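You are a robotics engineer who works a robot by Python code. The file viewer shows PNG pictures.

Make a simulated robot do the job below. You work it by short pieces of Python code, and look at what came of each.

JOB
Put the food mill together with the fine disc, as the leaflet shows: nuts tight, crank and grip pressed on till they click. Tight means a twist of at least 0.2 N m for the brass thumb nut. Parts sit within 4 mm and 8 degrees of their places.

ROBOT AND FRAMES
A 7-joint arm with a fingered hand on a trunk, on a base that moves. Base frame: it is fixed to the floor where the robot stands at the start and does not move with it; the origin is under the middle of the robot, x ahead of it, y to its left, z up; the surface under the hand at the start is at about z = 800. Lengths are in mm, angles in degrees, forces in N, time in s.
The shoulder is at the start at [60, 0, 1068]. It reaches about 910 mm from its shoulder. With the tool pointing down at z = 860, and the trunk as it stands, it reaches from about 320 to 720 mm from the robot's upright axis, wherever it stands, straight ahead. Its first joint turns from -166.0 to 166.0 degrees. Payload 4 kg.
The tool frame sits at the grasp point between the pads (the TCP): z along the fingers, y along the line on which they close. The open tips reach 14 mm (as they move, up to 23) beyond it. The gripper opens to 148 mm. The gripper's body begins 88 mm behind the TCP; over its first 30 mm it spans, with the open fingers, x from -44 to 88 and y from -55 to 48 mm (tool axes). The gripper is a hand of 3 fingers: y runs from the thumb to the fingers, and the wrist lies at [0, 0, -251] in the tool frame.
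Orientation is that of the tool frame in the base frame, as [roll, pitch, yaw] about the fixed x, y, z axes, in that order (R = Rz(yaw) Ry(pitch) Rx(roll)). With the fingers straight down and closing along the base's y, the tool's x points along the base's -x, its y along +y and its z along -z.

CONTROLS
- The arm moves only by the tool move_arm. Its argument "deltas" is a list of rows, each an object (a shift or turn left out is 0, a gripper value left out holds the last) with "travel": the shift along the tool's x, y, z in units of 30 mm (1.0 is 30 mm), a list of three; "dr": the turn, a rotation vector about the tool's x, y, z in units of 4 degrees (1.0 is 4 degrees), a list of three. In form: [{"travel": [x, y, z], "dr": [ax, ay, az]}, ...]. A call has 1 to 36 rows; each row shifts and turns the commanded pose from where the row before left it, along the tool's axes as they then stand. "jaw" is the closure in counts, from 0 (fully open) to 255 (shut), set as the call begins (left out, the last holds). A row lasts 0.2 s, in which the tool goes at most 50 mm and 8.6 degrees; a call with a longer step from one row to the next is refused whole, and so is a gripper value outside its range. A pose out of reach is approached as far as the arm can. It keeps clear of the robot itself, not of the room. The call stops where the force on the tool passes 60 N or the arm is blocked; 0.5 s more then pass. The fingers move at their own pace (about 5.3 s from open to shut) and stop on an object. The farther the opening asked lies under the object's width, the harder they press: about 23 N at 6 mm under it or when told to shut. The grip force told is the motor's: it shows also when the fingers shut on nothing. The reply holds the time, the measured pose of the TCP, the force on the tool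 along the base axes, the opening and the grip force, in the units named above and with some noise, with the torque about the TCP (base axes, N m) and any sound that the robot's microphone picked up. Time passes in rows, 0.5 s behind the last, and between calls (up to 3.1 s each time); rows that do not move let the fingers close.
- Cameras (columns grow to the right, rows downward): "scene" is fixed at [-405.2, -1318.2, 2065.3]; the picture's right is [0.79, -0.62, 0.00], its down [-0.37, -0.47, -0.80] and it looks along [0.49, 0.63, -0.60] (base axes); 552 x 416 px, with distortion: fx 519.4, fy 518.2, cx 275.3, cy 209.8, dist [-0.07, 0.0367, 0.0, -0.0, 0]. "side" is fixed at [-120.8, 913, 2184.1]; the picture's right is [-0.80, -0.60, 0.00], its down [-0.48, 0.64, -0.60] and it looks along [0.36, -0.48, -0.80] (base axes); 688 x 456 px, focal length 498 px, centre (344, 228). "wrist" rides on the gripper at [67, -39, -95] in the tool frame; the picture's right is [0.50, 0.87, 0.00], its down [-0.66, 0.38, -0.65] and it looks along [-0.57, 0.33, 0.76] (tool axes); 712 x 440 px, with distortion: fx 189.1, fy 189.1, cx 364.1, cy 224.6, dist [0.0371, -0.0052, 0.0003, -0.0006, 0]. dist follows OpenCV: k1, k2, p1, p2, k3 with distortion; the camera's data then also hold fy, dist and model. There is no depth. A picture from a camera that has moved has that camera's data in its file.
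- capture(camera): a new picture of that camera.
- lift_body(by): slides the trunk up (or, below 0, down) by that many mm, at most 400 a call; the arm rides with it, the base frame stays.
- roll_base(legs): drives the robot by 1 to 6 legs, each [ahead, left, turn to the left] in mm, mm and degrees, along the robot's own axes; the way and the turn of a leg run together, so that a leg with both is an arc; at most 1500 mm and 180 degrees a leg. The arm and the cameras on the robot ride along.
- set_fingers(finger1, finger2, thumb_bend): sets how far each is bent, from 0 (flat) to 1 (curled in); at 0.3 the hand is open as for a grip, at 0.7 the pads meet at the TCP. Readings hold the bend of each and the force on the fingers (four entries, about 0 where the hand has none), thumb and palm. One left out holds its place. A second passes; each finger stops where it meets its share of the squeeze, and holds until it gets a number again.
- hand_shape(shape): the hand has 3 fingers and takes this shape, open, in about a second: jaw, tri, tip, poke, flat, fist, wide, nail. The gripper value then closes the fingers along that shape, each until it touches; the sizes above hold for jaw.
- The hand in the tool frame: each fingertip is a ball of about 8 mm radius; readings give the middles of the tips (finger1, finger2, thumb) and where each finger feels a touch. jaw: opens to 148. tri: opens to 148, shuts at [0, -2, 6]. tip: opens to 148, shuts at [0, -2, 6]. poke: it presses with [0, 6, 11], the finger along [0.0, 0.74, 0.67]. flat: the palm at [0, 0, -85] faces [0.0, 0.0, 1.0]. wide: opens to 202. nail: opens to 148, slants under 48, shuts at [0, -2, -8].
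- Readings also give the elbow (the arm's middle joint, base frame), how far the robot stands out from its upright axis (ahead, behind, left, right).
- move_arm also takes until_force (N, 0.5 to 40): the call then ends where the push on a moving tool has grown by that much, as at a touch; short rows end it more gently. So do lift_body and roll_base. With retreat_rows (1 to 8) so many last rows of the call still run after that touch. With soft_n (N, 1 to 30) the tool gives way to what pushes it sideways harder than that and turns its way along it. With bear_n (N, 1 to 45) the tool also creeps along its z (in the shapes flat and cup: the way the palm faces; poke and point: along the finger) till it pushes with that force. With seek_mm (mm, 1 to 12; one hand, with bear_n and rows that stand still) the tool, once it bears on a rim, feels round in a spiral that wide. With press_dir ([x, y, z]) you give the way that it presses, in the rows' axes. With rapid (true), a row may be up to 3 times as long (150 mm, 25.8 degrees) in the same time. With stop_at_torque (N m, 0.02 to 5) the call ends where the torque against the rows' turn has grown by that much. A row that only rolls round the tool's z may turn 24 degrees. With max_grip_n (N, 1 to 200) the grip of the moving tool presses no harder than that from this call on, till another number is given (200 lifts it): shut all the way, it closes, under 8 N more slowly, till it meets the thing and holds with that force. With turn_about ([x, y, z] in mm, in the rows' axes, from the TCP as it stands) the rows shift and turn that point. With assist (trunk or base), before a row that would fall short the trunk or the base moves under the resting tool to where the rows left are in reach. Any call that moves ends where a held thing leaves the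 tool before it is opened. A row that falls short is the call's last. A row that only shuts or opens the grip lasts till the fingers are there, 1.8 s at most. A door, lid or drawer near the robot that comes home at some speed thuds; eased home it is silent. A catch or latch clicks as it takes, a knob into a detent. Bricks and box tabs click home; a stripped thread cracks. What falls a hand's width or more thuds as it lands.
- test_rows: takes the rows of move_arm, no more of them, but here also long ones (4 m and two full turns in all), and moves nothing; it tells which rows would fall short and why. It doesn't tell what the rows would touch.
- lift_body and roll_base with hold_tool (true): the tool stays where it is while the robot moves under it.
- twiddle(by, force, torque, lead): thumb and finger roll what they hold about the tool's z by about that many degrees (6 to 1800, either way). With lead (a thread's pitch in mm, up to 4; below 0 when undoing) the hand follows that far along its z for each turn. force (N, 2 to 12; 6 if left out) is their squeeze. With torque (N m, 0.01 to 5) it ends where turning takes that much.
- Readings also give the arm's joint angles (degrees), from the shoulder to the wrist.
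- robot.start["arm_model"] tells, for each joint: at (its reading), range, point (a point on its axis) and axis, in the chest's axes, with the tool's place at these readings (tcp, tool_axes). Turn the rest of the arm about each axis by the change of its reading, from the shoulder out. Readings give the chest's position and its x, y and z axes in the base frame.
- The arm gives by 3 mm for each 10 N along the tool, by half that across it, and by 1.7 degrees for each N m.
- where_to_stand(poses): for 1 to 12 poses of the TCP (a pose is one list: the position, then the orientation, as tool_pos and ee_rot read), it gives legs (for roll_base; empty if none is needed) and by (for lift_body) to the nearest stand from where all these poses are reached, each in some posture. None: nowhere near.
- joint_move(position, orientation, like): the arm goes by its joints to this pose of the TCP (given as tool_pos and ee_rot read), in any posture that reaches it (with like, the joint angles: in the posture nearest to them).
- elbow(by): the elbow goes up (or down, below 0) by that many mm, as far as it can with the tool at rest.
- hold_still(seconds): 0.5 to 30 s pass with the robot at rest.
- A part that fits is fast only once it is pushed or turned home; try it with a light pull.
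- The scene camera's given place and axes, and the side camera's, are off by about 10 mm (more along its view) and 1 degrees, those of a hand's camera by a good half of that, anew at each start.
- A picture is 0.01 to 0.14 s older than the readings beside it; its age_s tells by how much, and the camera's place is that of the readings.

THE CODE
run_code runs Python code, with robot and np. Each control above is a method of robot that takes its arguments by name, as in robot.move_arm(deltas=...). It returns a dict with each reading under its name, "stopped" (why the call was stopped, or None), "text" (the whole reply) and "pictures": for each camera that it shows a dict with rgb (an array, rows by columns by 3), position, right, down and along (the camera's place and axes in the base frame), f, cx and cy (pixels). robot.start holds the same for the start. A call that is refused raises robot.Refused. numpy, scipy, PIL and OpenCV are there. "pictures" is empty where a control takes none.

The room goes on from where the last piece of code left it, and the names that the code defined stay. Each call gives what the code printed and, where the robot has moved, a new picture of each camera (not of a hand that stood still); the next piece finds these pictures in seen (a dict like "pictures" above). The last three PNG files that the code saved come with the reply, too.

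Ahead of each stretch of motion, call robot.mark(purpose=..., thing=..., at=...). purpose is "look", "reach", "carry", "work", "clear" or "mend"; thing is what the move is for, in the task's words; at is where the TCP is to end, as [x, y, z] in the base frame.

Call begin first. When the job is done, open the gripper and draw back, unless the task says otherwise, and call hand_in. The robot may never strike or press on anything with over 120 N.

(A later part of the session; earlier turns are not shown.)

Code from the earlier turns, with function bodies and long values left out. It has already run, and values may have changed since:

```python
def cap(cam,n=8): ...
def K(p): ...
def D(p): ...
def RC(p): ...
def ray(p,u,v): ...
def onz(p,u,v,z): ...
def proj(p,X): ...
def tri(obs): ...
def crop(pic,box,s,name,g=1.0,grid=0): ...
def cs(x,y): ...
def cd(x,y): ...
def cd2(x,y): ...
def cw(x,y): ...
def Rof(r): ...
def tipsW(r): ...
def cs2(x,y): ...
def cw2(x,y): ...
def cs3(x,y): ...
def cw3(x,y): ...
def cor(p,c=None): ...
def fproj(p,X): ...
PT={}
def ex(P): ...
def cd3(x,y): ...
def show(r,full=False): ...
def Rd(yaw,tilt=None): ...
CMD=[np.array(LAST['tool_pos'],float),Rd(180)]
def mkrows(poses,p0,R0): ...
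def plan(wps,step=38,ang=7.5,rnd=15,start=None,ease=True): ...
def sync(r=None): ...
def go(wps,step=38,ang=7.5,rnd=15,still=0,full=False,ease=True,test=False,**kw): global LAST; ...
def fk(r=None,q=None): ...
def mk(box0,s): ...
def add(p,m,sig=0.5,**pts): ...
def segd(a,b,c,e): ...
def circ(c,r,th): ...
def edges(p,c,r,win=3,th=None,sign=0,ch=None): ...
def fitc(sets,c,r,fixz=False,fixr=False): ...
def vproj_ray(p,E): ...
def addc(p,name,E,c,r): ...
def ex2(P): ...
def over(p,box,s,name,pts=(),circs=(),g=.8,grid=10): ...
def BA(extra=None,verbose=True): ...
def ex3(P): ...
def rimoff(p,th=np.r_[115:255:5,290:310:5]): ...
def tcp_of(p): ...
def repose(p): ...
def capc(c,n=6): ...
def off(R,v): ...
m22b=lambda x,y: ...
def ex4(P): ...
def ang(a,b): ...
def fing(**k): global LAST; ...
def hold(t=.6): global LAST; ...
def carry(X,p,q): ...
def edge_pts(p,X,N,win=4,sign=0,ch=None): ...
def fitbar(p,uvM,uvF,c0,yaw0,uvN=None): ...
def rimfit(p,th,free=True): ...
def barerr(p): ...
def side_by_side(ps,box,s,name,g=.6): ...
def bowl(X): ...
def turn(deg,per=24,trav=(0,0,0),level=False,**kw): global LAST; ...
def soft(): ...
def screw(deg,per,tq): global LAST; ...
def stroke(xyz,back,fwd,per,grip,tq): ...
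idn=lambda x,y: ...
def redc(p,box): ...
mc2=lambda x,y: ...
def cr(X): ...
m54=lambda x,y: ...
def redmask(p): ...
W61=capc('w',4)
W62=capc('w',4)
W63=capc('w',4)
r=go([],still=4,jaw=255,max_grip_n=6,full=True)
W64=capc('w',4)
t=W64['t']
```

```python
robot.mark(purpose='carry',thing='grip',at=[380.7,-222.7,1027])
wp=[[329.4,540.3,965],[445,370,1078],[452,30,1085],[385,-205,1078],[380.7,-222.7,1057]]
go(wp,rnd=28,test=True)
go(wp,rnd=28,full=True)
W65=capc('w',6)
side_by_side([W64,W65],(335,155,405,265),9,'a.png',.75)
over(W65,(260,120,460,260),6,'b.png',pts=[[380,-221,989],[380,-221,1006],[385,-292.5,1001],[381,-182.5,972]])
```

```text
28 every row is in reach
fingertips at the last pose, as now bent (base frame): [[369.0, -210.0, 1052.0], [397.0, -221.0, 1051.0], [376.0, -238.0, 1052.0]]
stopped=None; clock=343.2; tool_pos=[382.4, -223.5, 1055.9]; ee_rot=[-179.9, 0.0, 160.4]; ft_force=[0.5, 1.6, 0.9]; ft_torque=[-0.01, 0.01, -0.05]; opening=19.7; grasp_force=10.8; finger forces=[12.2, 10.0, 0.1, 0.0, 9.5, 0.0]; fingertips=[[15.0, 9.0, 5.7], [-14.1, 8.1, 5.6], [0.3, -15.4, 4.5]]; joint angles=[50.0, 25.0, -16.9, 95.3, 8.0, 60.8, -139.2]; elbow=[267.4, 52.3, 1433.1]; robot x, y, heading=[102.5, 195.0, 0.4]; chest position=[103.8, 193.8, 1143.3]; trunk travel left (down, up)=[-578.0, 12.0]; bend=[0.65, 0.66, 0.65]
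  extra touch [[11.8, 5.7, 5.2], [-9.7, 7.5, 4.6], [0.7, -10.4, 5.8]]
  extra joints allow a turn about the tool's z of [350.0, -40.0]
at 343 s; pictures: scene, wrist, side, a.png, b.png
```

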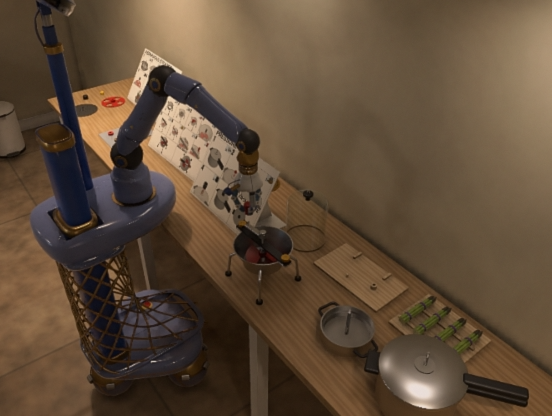

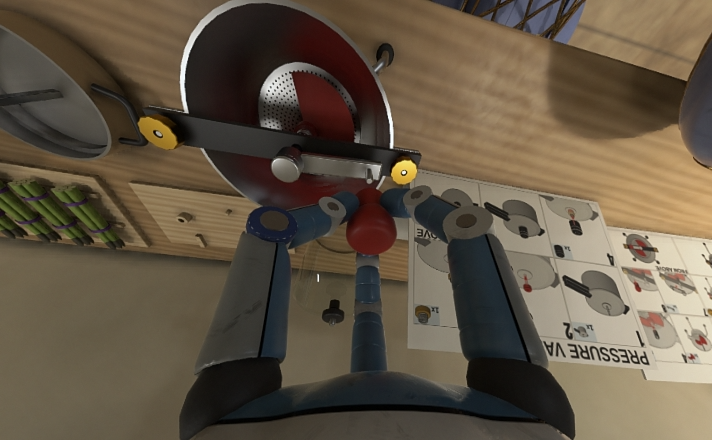

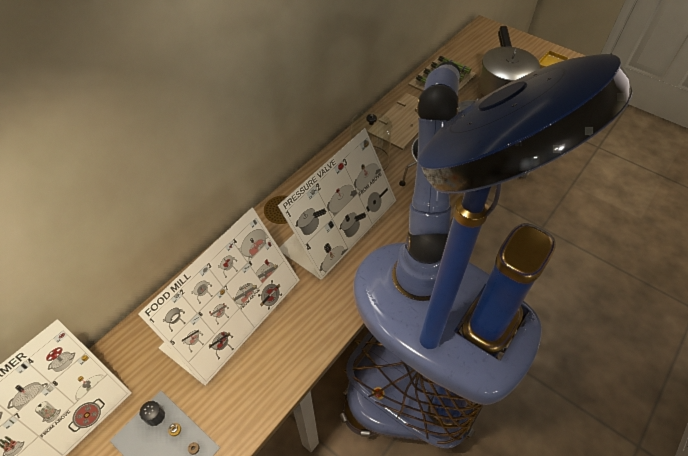

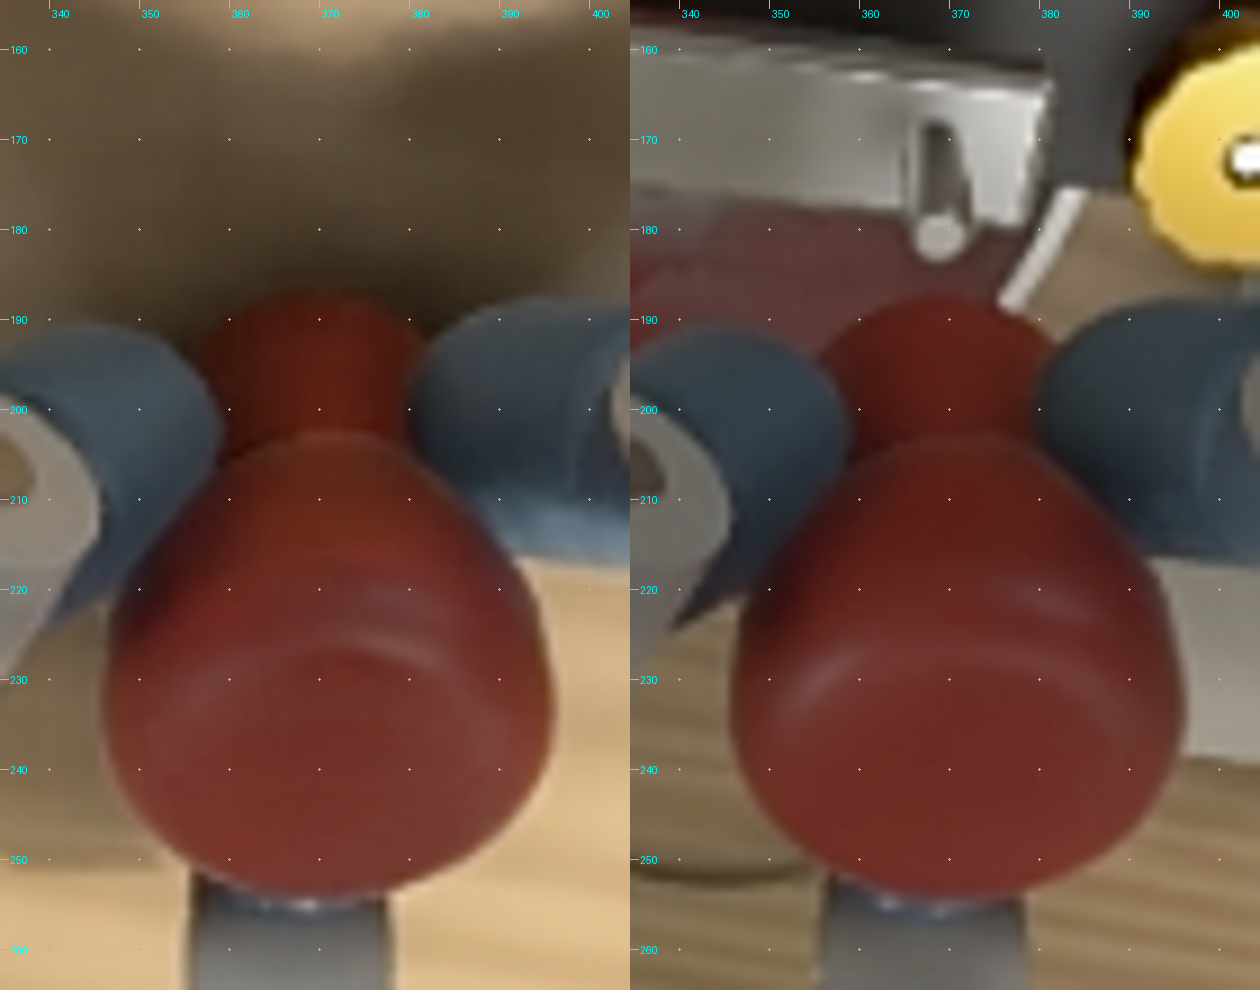

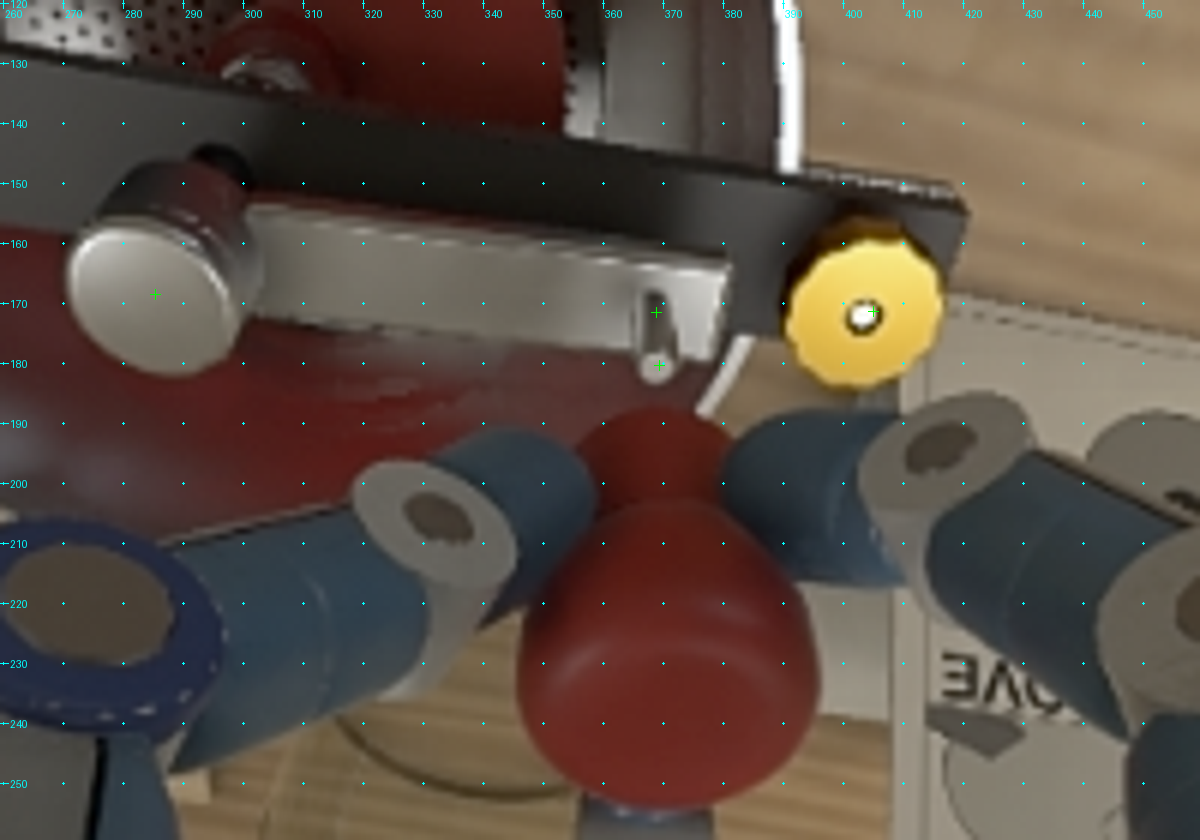

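```python
mb=mk((260,120),6); q=cor(W65); m=mk((330,130),7)
def tri(obs):
    A=np.zeros((3,3));b=np.zeros(3);rs=[]
    for p,u in obs:
        o,d=ray(cor(p),*u); d=d/np.linalg.norm(d); M=np.eye(3)-np.outer(d,d);A+=M;b+=M@o;rs.append((o,M))
    X=np.linalg.solve(A,b); return X,[round(np.linalg.norm(M@(X-o)),2) for o,M in rs]
print('hub',tri([(W61,m(247,268)),(W65,mb(157,300))]))
print('corner',tri([(W61,m(780,316)),(W65,mb(729,268))]))
print('nut',tri([(W61,m(860,381)),(W65,mb(863,315))]))
for z in (1004,1006,1008): print('pintop',onz(q,*mb(655.5,369),z))
for z in (987,989,991):
    a=onz(q,*mb(660,264),z);b=onz(q,*mb(652,354),z); print('arm edges',a,b,(a+b)/2,np.linalg.norm(a-b))
# grip bottom arc
ma=mk((335,155),9)
pts=[(822,352),(845,326),(870,310),(900,299),(945,294),(985,298),(1020,311),(1052,338)]
from scipy.optimize import least_squares
for dz in (20.5,22):
    P=np.array([onz(q,*ma(x-630,y),W65['t'][2]-dz) for x,y in pts])
    for R_ in (11.5,12):
        s=least_squares(lambda c:np.linalg.norm(P[:,:2]-c,axis=1)-R_,W65['t'][:2]); print(dz,R_,s.x,s.x-W65['t'][:2],np.round(s.fun,2))
T=np.array([[11.8, 5.7],[-9.7, 7.5],[0.7, -10.4],[11.3, 6.2],[-8.4, 7.2],[1.1, -10.0]])
s=least_squares(lambda c:np.linalg.norm(T-c[:2],axis=1)-c[2],[0,0,11]); print(s.x, W65['Rt']@[s.x[0],s.x[1],0])
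print(W65['t'],CMD[0])
```

```text
hub (array([ 385.07, -292.19, 1001.78]), [np.float64(0.35), np.float64(0.35)])
corner (array([ 370.58, -211.79,  988.87]), [np.float64(0.51), np.float64(0.51)])
nut (array([ 379.32, -185.9 ,  977.46]), [np.float64(0.27), np.float64(0.27)])
pintop [ 381.74 -221.16 1004.  ]
pintop [ 380.7  -221.41 1006.  ]
pintop [ 379.67 -221.67 1008.  ]
arm edges [ 373.18 -221.82  987.  ] [ 388.05 -220.07  987.  ] [ 380.62 -220.95  987.  ] 14.969857571406532
arm edges [ 372.35 -222.05  989.  ] [ 387.04 -220.31  989.  ] [ 379.7  -221.18  989.  ] 14.791213222125354
arm edges [ 371.52 -222.27  991.  ] [ 386.04 -220.55  991.  ] [ 378.78 -221.41  991.  ] 14.61256887284423
20.5 11.5 [ 381.31 -221.72] [-1.09  1.78] [-0.    0.06  0.03 -0.03 -0.12  0.    0.09 -0.  ]
20.5 12 [ 381.87 -221.57] [-0.53  1.93] [-0.15  0.03  0.06  0.04 -0.03  0.05  0.07 -0.15]
22 11.5 [ 382.12 -221.53] [-0.28  1.97] [ 0.04  0.08  0.02 -0.06 -0.15 -0.01  0.1   0.04]
22 12 [ 382.69 -221.38] [0.29 2.12] [-0.11  0.04  0.05  0.02 -0.06  0.04  0.08 -0.11]
[ 0.89  1.38 11.59] [-0.37  1.6  -0.  ]
[ 382.4 -223.5 1055.9] [ 380.7 -222.7 1057. ]
at 343 s; pictures: none, as the robot has not moved
```

```python
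robot.mark(purpose='carry',thing='grip',at=[380.6,-223.2,1010])
tg=np.array([380.6,-223.2])
r=go([[380.2,-223.0,1033]],step=8,rnd=0)
e=np.array(r['tool_pos'][:2])-tg; print(e)
if np.linalg.norm(e)<1.3:
    r=go([[380.2,-223.0,1008]],step=3,rnd=0,ease=False,until_force=3,full=True)
W66=capc('w',6)
over(W66,(260,130,460,270),6,'b.png',pts=[[380,-221.4,989],[385,-292.5,1001],[381,-182.5,972]])
```

```text
stopped=None; clock=344.6; tool_pos=[380.8, -222.5, 1033.1]; ee_rot=[-179.9, 0.0, 160.4]; ft_force=[-0.3, 0.2, -0.1]; ft_torque=[0.03, -0.03, 0.04]; opening=19.7; grasp_force=10.7; finger forces=[12.2, 10.2, 0.0, 0.1, 9.7, 0.0]
  extra touch [[10.9, 7.2, 4.7], [-9.1, 7.0, 5.1], [1.5, -10.5, 5.1]]
  extra joints allow a turn about the tool's z of [350.0, -40.0]
[0.2 0.7]
stopped=None; clock=347.1; tool_pos=[381.6, -224.4, 1008.2]; ee_rot=[-179.8, 0.0, 160.4]; ft_force=[0.2, 0.3, 0.2]; ft_torque=[0.0, 0.0, 0.01]; opening=18.3; grasp_force=11.6; finger forces=[11.3, 9.5, 0.0, 0.0, 8.7, 0.0]; fingertips=[[15.0, 9.0, 5.7], [-14.7, 8.1, 5.5], [-0.4, -15.7, 6.0]]; joint angles=[50.9, 28.8, -15.8, 98.7, 9.2, 53.7, -140.2]; elbow=[279.4, 37.2, 1419.9]; robot x, y, heading=[102.5, 195.0, 0.4]; chest position=[103.8, 193.9, 1143.3]; trunk travel left (down, up)=[-578.0, 12.0]; bend=[0.65, 0.66, 0.65]
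  extra touch [[10.9, 6.4, 4.9], [-9.0, 7.2, 4.7], [0.9, -10.0, 4.8]]
  extra joints allow a turn about the tool's z of [350.0, -90.0]
at 347 s; pictures: scene, wrist, side, b.png
```

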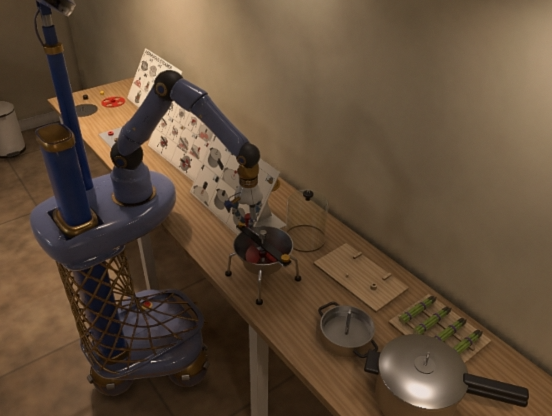

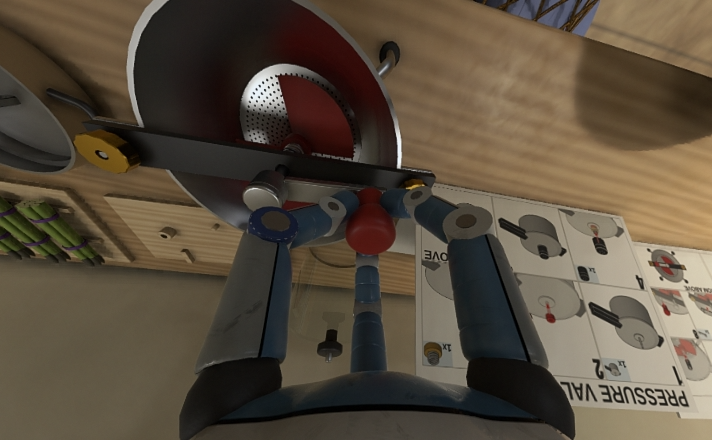

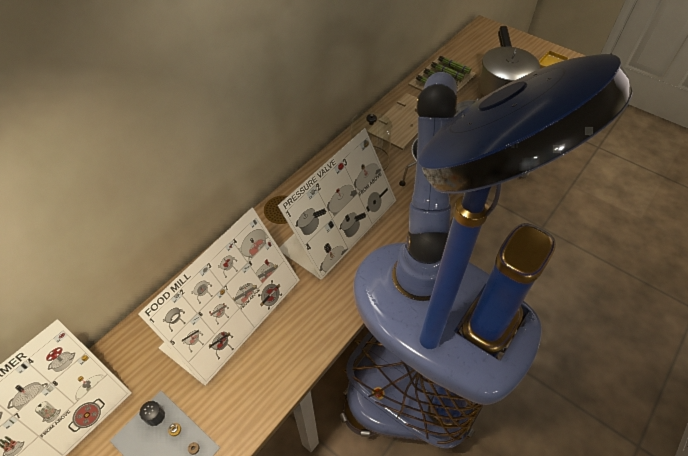

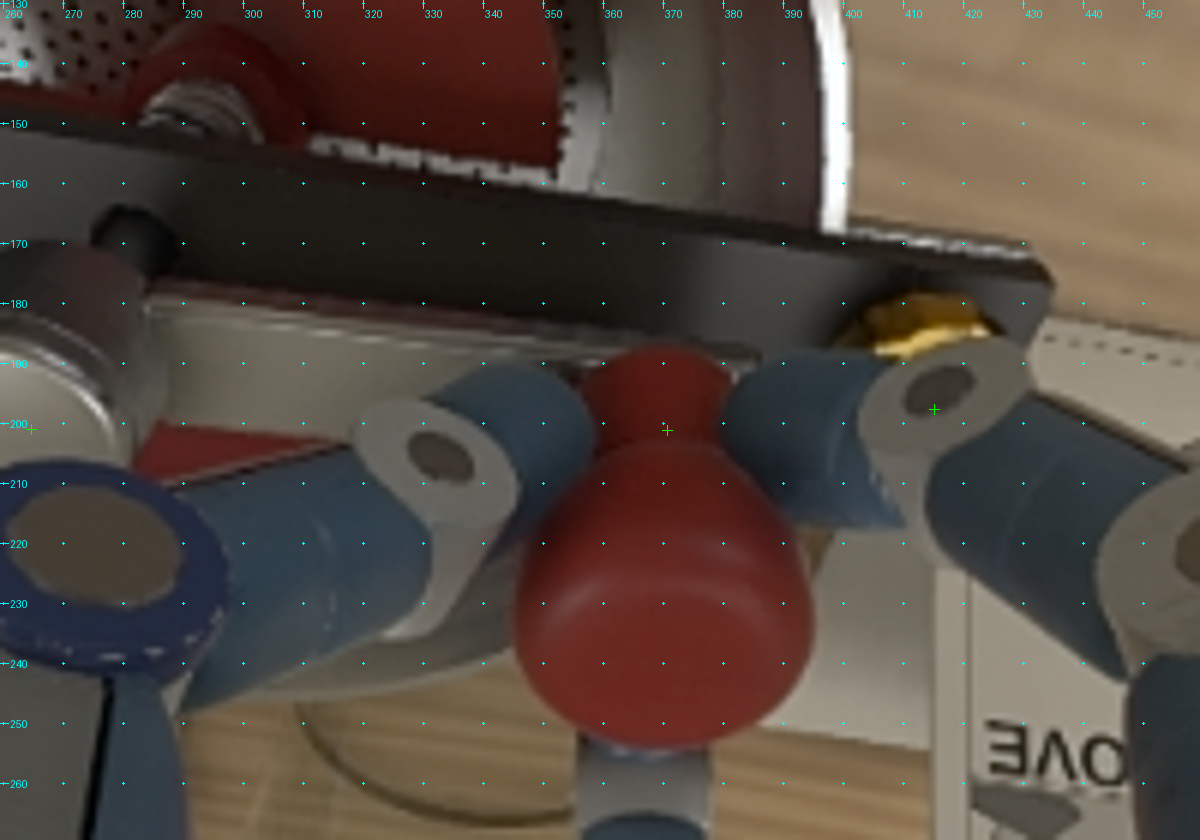

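```python
robot.mark(purpose='work',thing='grip',at=[380.6,-223.2,1004])
r=go([[380.2,-223.0,999]],step=1.5,rnd=0,ease=False,until_force=10,full=True)
W67=capc('w',6)
side_by_side([W66,W67],(335,155,405,265),9,'a.png',.75)
```

```text
stopped=None; clock=348.8; tool_pos=[382.1, -222.3, 1003.5]; ee_rot=[-179.9, 0.1, 160.4]; ft_force=[-0.4, 3.7, 8.8]; ft_torque=[0.03, 0.0, 0.0]; opening=18.9; grasp_force=16.2; finger forces=[18.6, 14.9, 0.1, 0.0, 12.7, 0.0]; fingertips=[[15.6, 10.2, 4.9], [-13.2, 9.1, 6.1], [-0.5, -13.3, 4.1]]; joint angles=[50.9, 29.2, -15.6, 99.1, 9.4, 52.8, -140.2]; elbow=[279.3, 35.0, 1420.1]; robot x, y, heading=[102.5, 195.0, 0.4]; chest position=[103.8, 195.3, 1142.7]; trunk travel left (down, up)=[-578.0, 12.0]; bend=[0.65, 0.66, 0.66]
  extra touch [[11.0, 7.9, 6.0], [-8.1, 7.5, 4.6], [1.5, -8.0, 5.1]]
  extra joints allow a turn about the tool's z of [350.0, -90.0]
  extra heard snap
at 349 s; pictures: scene, wrist, side, a.png
```

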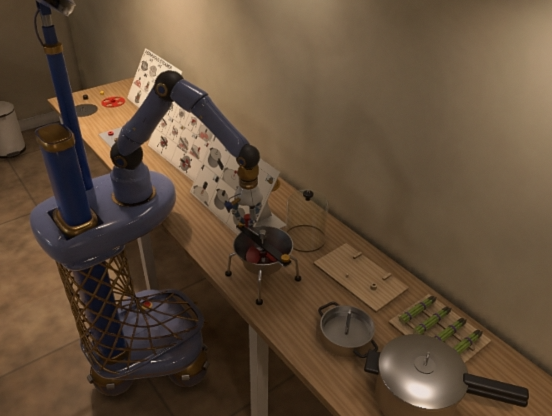

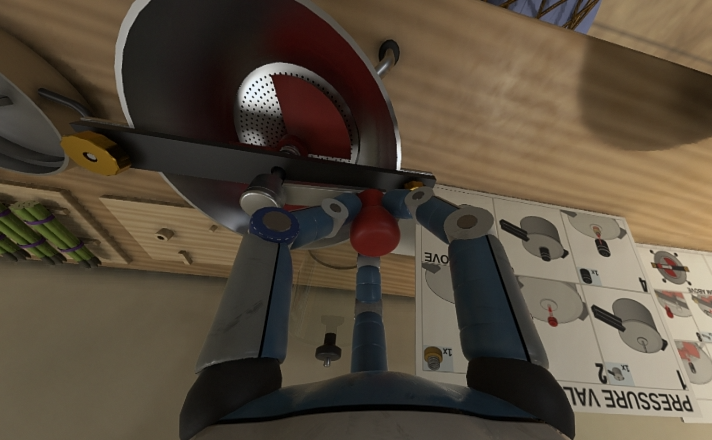

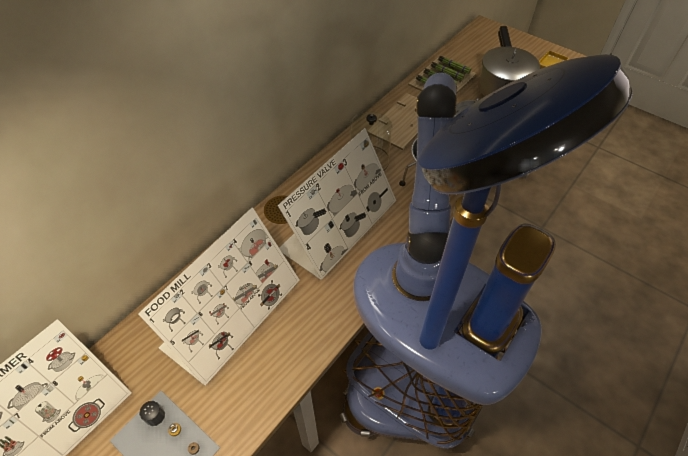

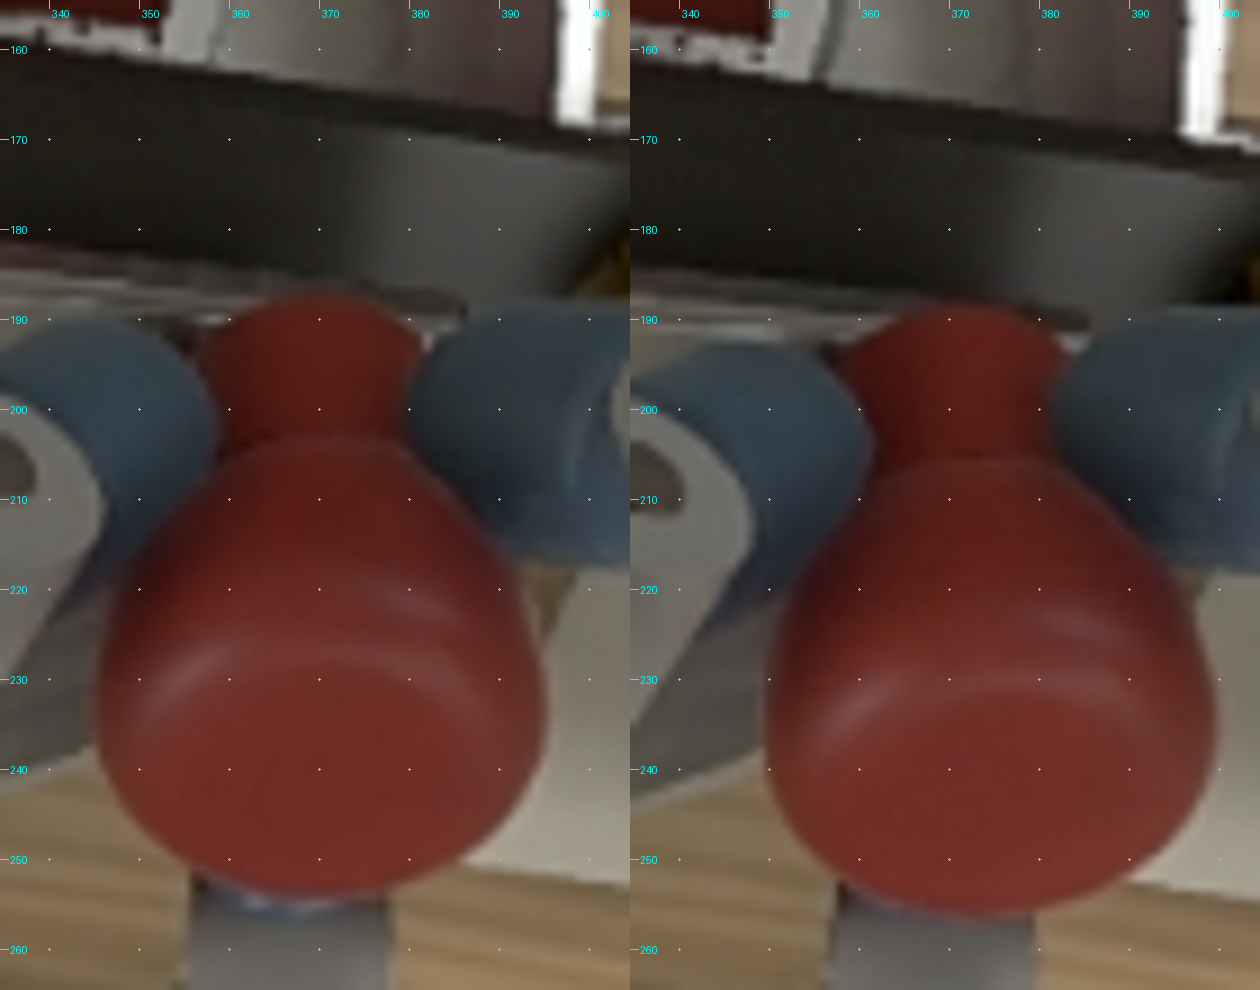

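```python
robot.mark(purpose='work',thing='grip',at=[380.6,-223.0,1011])
r=go([[380.4,-223.0,1011.5]],step=2.5,rnd=0,ease=False,still=2,full=True)
W68=capc('w',6)
side_by_side([W66,W68],(335,155,405,265),9,'a.png',.75)
```

```text
stopped=None; clock=350.9; tool_pos=[381.9, -224.6, 1009.6]; ee_rot=[-179.9, 0.0, 160.3]; ft_force=[0.1, -2.1, -4.9]; ft_torque=[0.02, -0.01, -0.08]; opening=18.5; grasp_force=16.3; finger forces=[15.3, 12.7, 0.0, 0.0, 12.7, 0.0]; fingertips=[[14.9, 8.7, 5.0], [-14.2, 8.5, 6.0], [0.2, -17.2, 4.9]]; joint angles=[50.9, 28.6, -15.7, 98.5, 9.1, 54.0, -140.0]; elbow=[276.8, 39.7, 1422.0]; robot x, y, heading=[102.5, 195.0, 0.4]; chest position=[103.0, 194.1, 1142.8]; trunk travel left (down, up)=[-578.0, 12.0]; bend=[0.65, 0.66, 0.65]
  extra mean force [0.01, -2.32, -4.36]
  extra touch [[11.0, 6.1, 4.6], [-8.6, 6.3, 4.2], [0.4, -10.4, 5.4]]
  extra joints allow a turn about the tool's z of [350.0, -90.0]
at 351 s; pictures: scene, wrist, side, a.png
```

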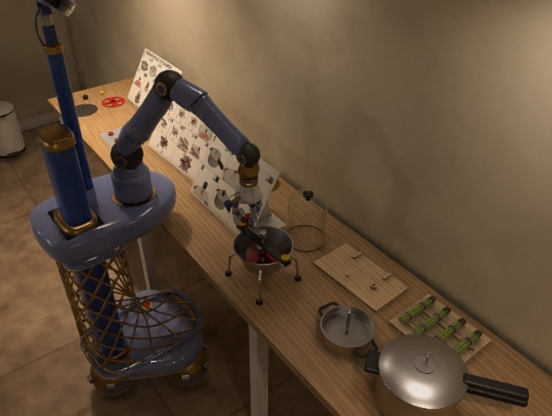

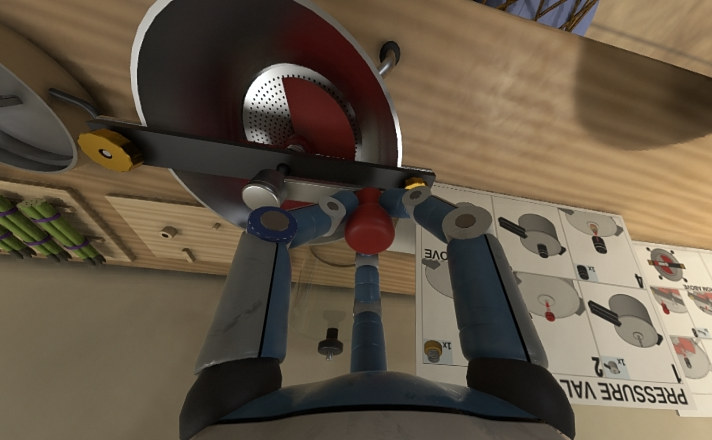

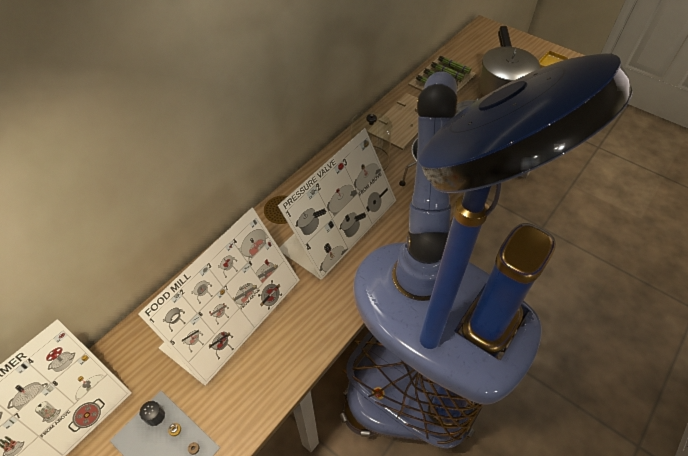

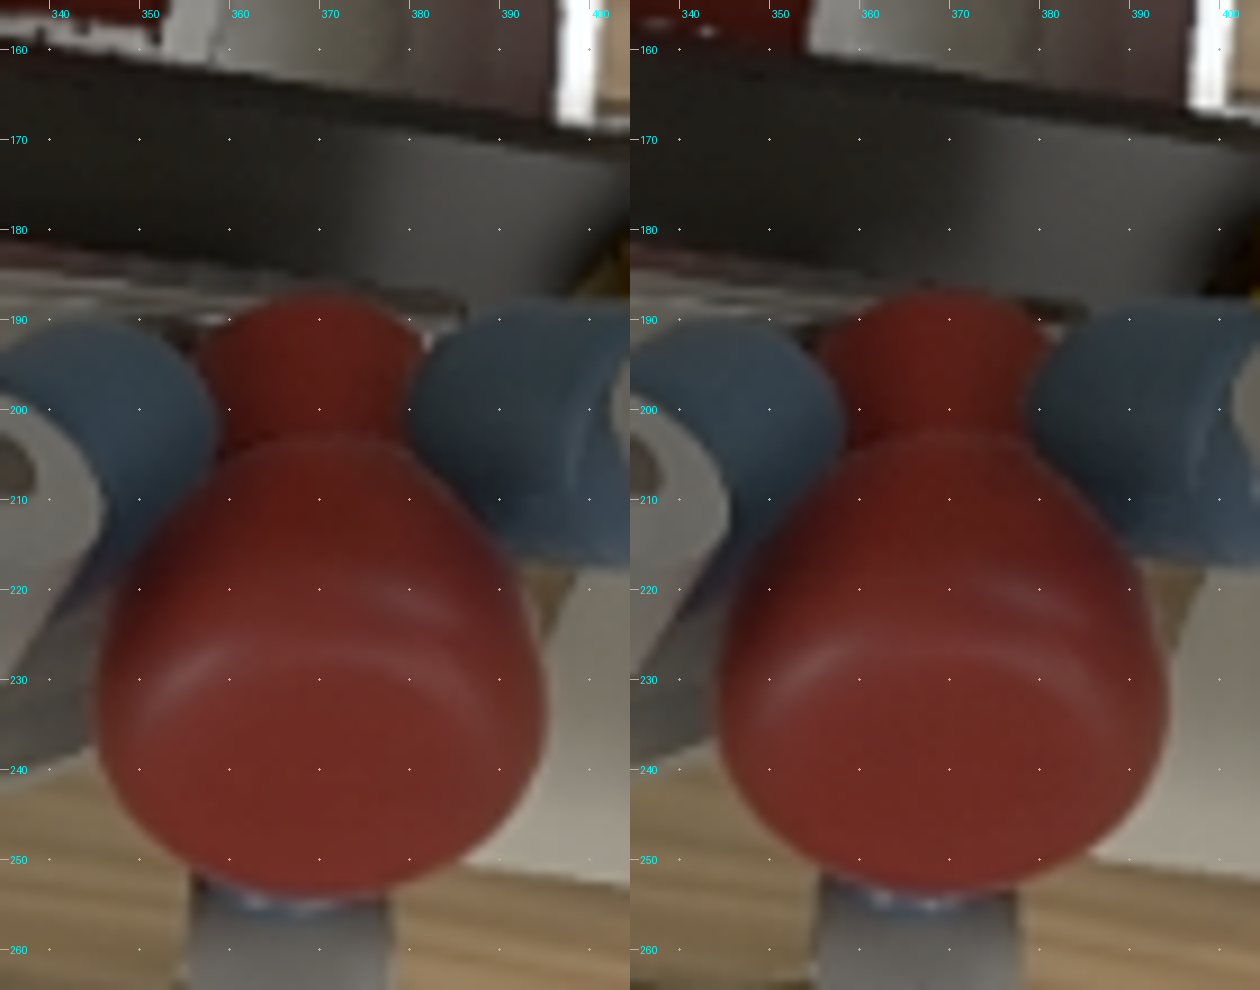

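```python
robot.mark(purpose='clear',thing='grip',at=[380.4,-223,1150])
r=go([],still=1,jaw=162)
if r['opening']>45 and max(r['finger forces'])<1:
    r=go([[380.4,-223,1150]],step=24,rnd=0,jaw=150,full=True)
W69=capc('w',6);S69=capc('s',6);D69=capc('d',6)
crop(W69,(220,10,460,220),5,'a.png',.75)
crop(S69,(205,200,325,315),9,'b.png',.7)
crop(D69,(130,195,310,395),5.5,'c.png',.9)
```

```text
stopped=None; clock=353.1; tool_pos=[382.0, -225.1, 1009.2]; ee_rot=[-179.8, 0.0, 160.4]; ft_force=[0.5, 0.2, 0.2]; ft_torque=[0.03, -0.02, -0.02]; opening=53.2; grasp_force=0.0; finger forces=[0.0, 0.1, 0.0, 0.0, 0.0, 0.1]
  extra mean force [-0.21, -0.25, -0.36]
  extra joints allow a turn about the tool's z of [350.0, -90.0]
stopped=None; clock=355.3; tool_pos=[381.1, -224.6, 1149.7]; ee_rot=[-179.8, 0.0, 160.4]; ft_force=[-0.6, -0.7, 0.2]; ft_torque=[0.03, 0.01, -0.02]; opening=60.3; grasp_force=0.1; finger forces=[0.1, 0.0, 0.0, 0.0, 0.0, 0.0]; fingertips=[[32.4, 18.9, 5.7], [-32.9, 19.0, 6.2], [-0.6, -38.7, 5.8]]; joint angles=[50.6, 20.4, -16.4, 84.8, 5.8, 75.4, -137.4]; elbow=[250.1, 74.3, 1444.5]; robot x, y, heading=[102.5, 195.0, 0.4]; chest position=[102.9, 194.6, 1142.8]; trunk travel left (down, up)=[-578.0, 12.0]; bend=[0.54, 0.54, 0.54]
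  extra joints allow a turn about the tool's z of [350.0, -40.0]
at 355 s; pictures: scene, wrist, side, a.png, b.png, c.png
```

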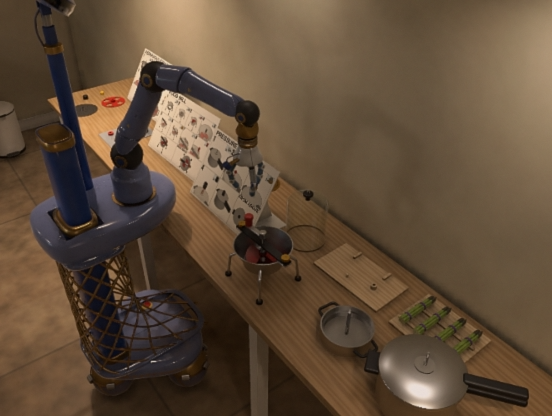

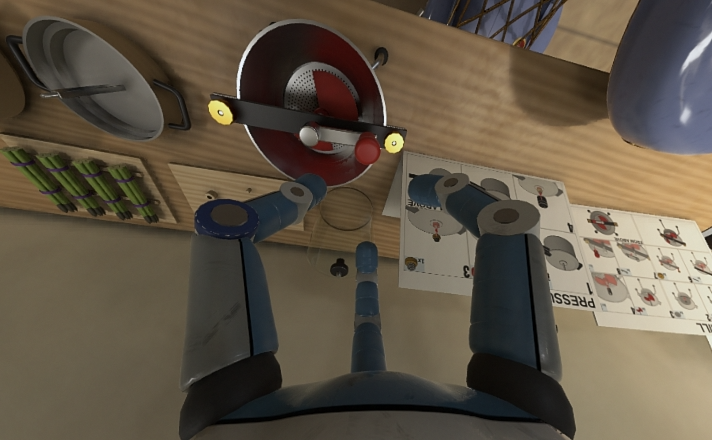

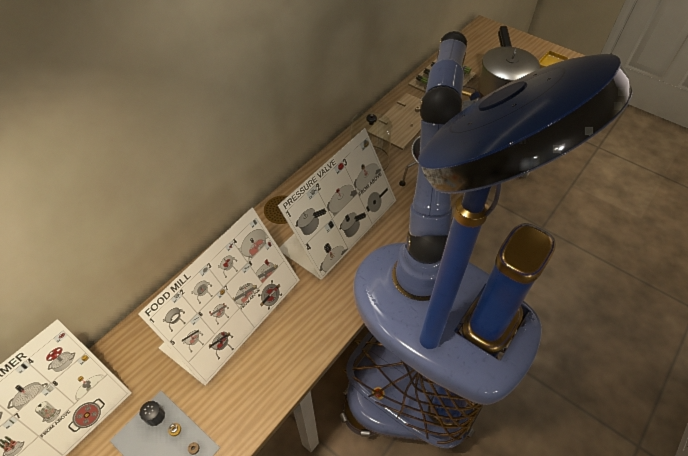

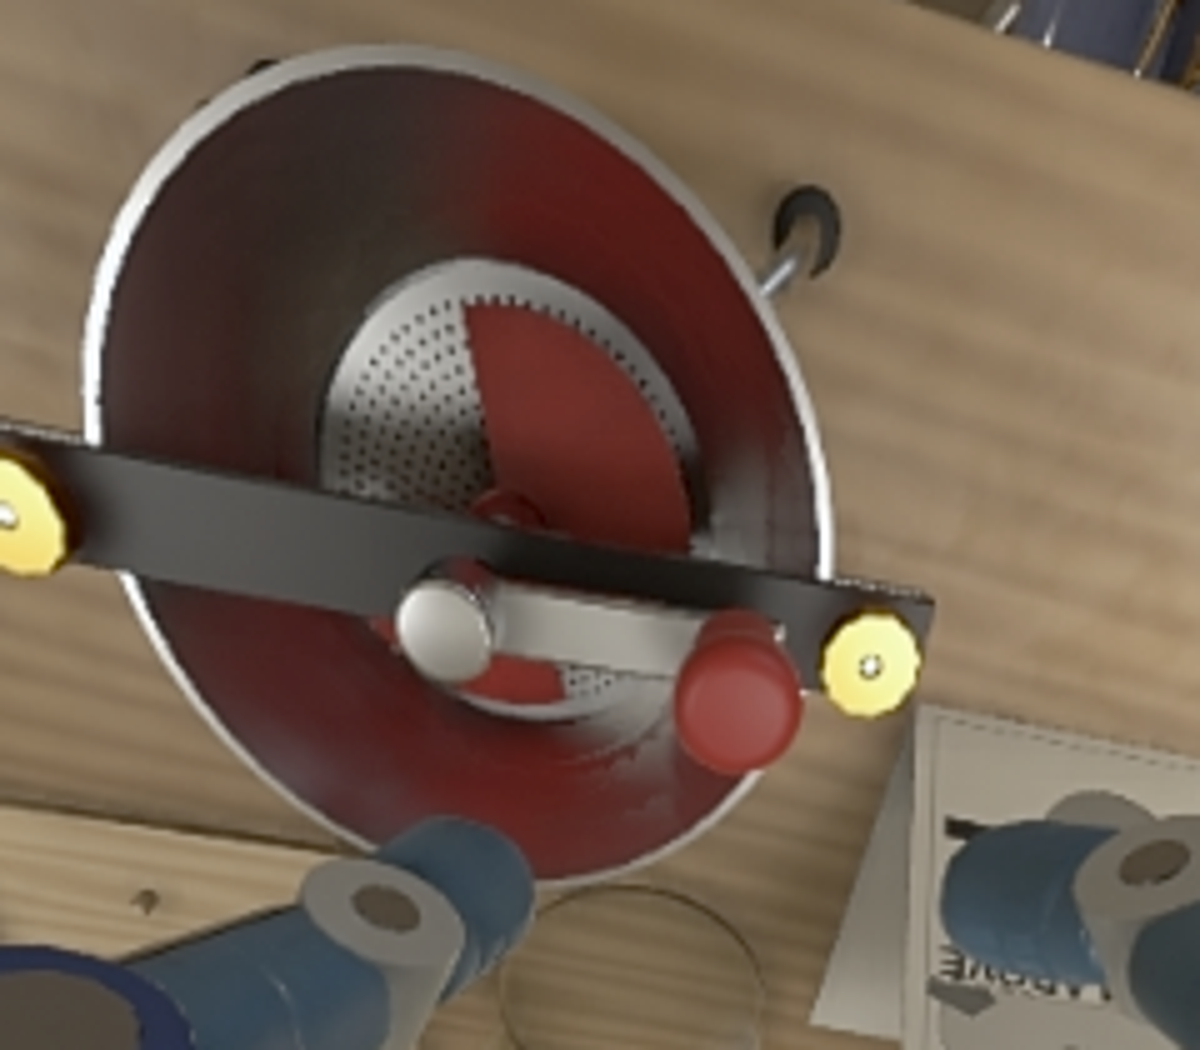

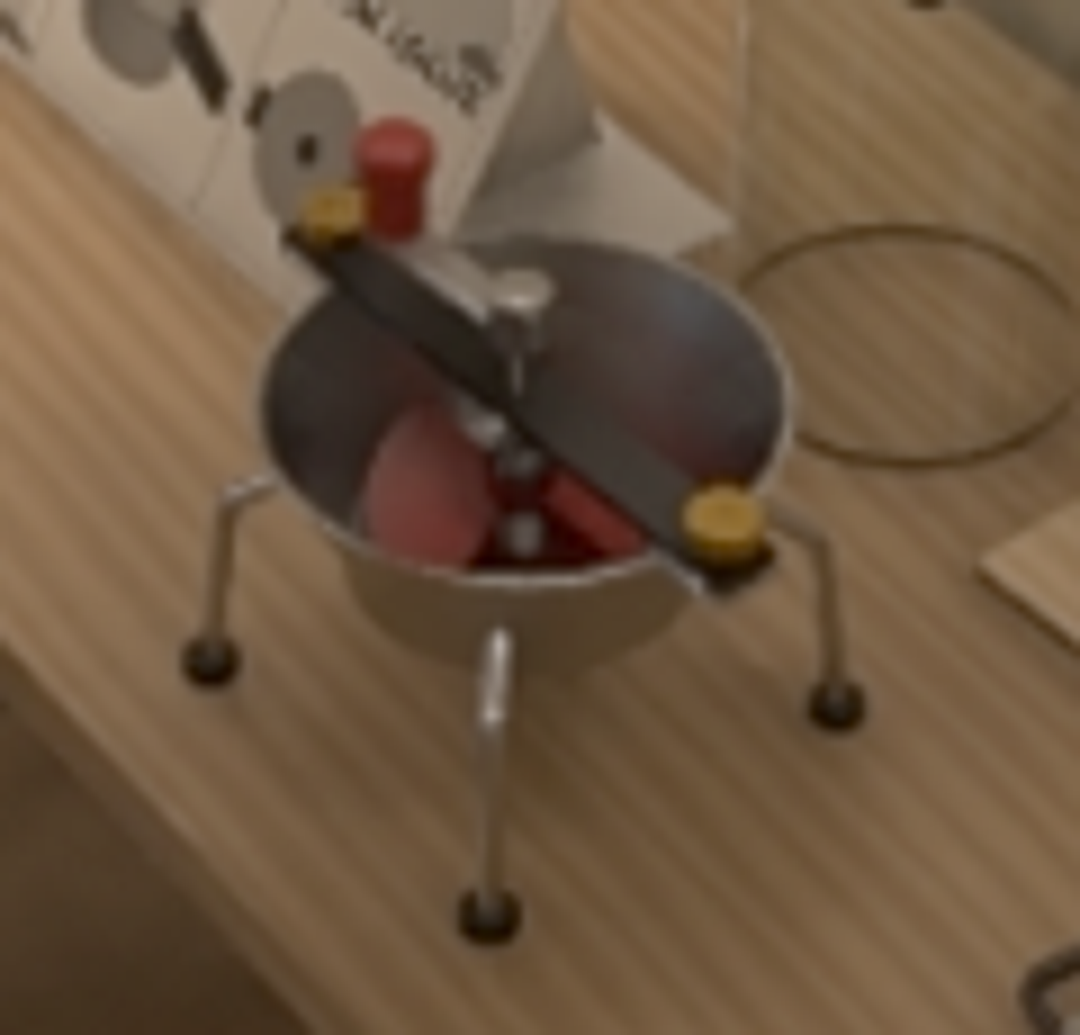

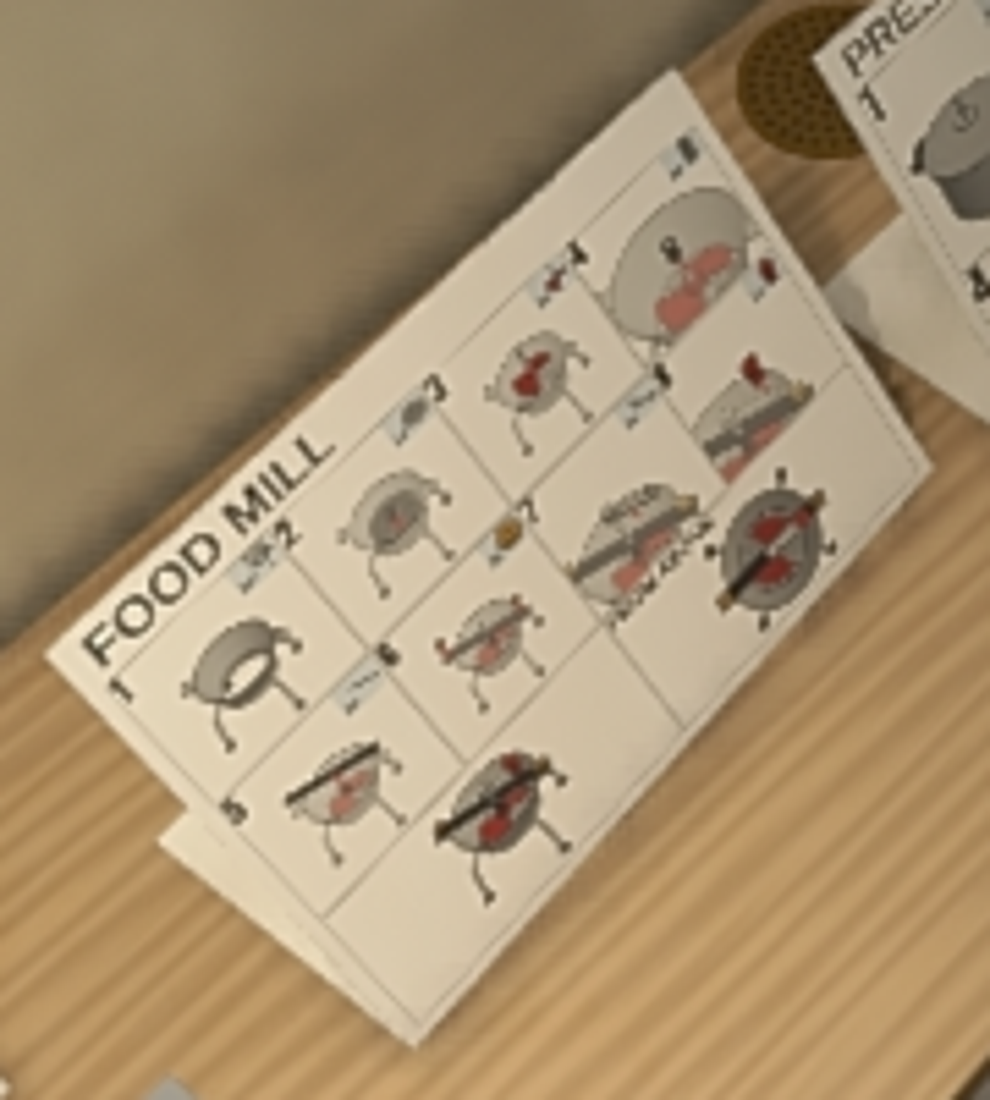

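```python
mw=mk((220,10),5); ms=mk((205,200),9)
g=tri([(W69,mw(737,712)),(S69,ms(396,140))]);h=tri([(W69,mw(444,636)),(S69,ms(521,290))]);nl=tri([(W69,mw(870,666)),(S69,ms(333,205))]);nr=tri([(W69,mw(6,515)),(S69,ms(724,515))])
print('grip top',g,'\nhub',h,'\nnuts',nl,nr)
a=lambda v:np.degrees(np.arctan2(v[1],v[0]))
print('crank dir',a(g[0]-h[0]),'bridge dir',a(nl[0]-nr[0]),'hub off mid',h[0][:2]-(nl[0]+nr[0])[:2]/2)
over(S69,(205,200,325,315),9,'b.png',pts=[PT[k] for k in('footFR','footNL','footNR')]+[[380.5,-221.5,1030]],g=.7)
```

```text
grip top (array([ 381.22, -222.85, 1027.24]), [np.float64(0.12), np.float64(0.12)]) 
hub (array([ 385.15, -294.38, 1001.06]), [np.float64(0.67), np.float64(0.67)]) 
nuts (array([ 380.48, -183.73,  972.78]), [np.float64(0.95), np.float64(0.95)]) (array([ 387.94, -407.49,  971.08]), [np.float64(0.45), np.float64(0.45)])
crank dir 93.14619412353689 bridge dir 91.90782680407904 hub off mid [0.94 1.24]
at 355 s; pictures: b.png
```

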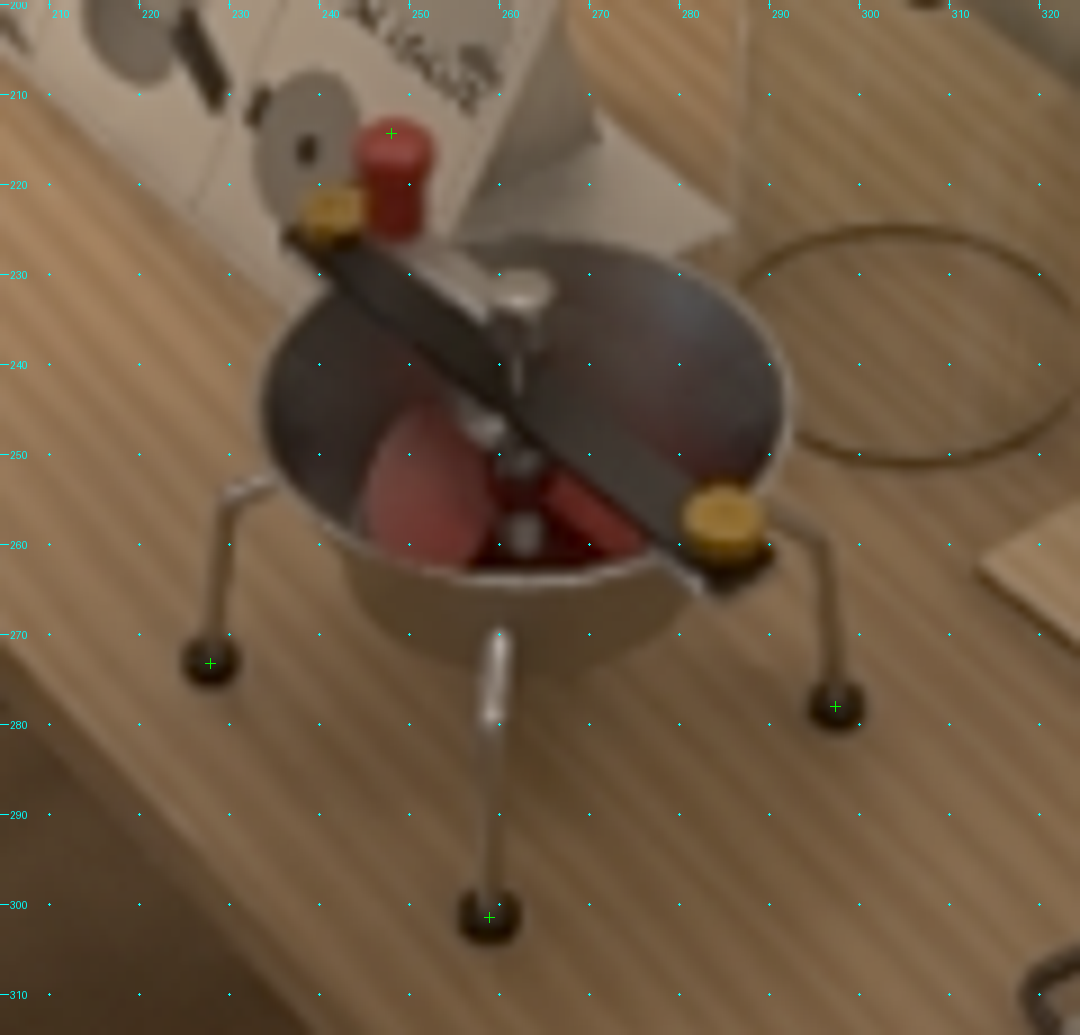

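Request:
hand_in()

```text
Handed in.
```

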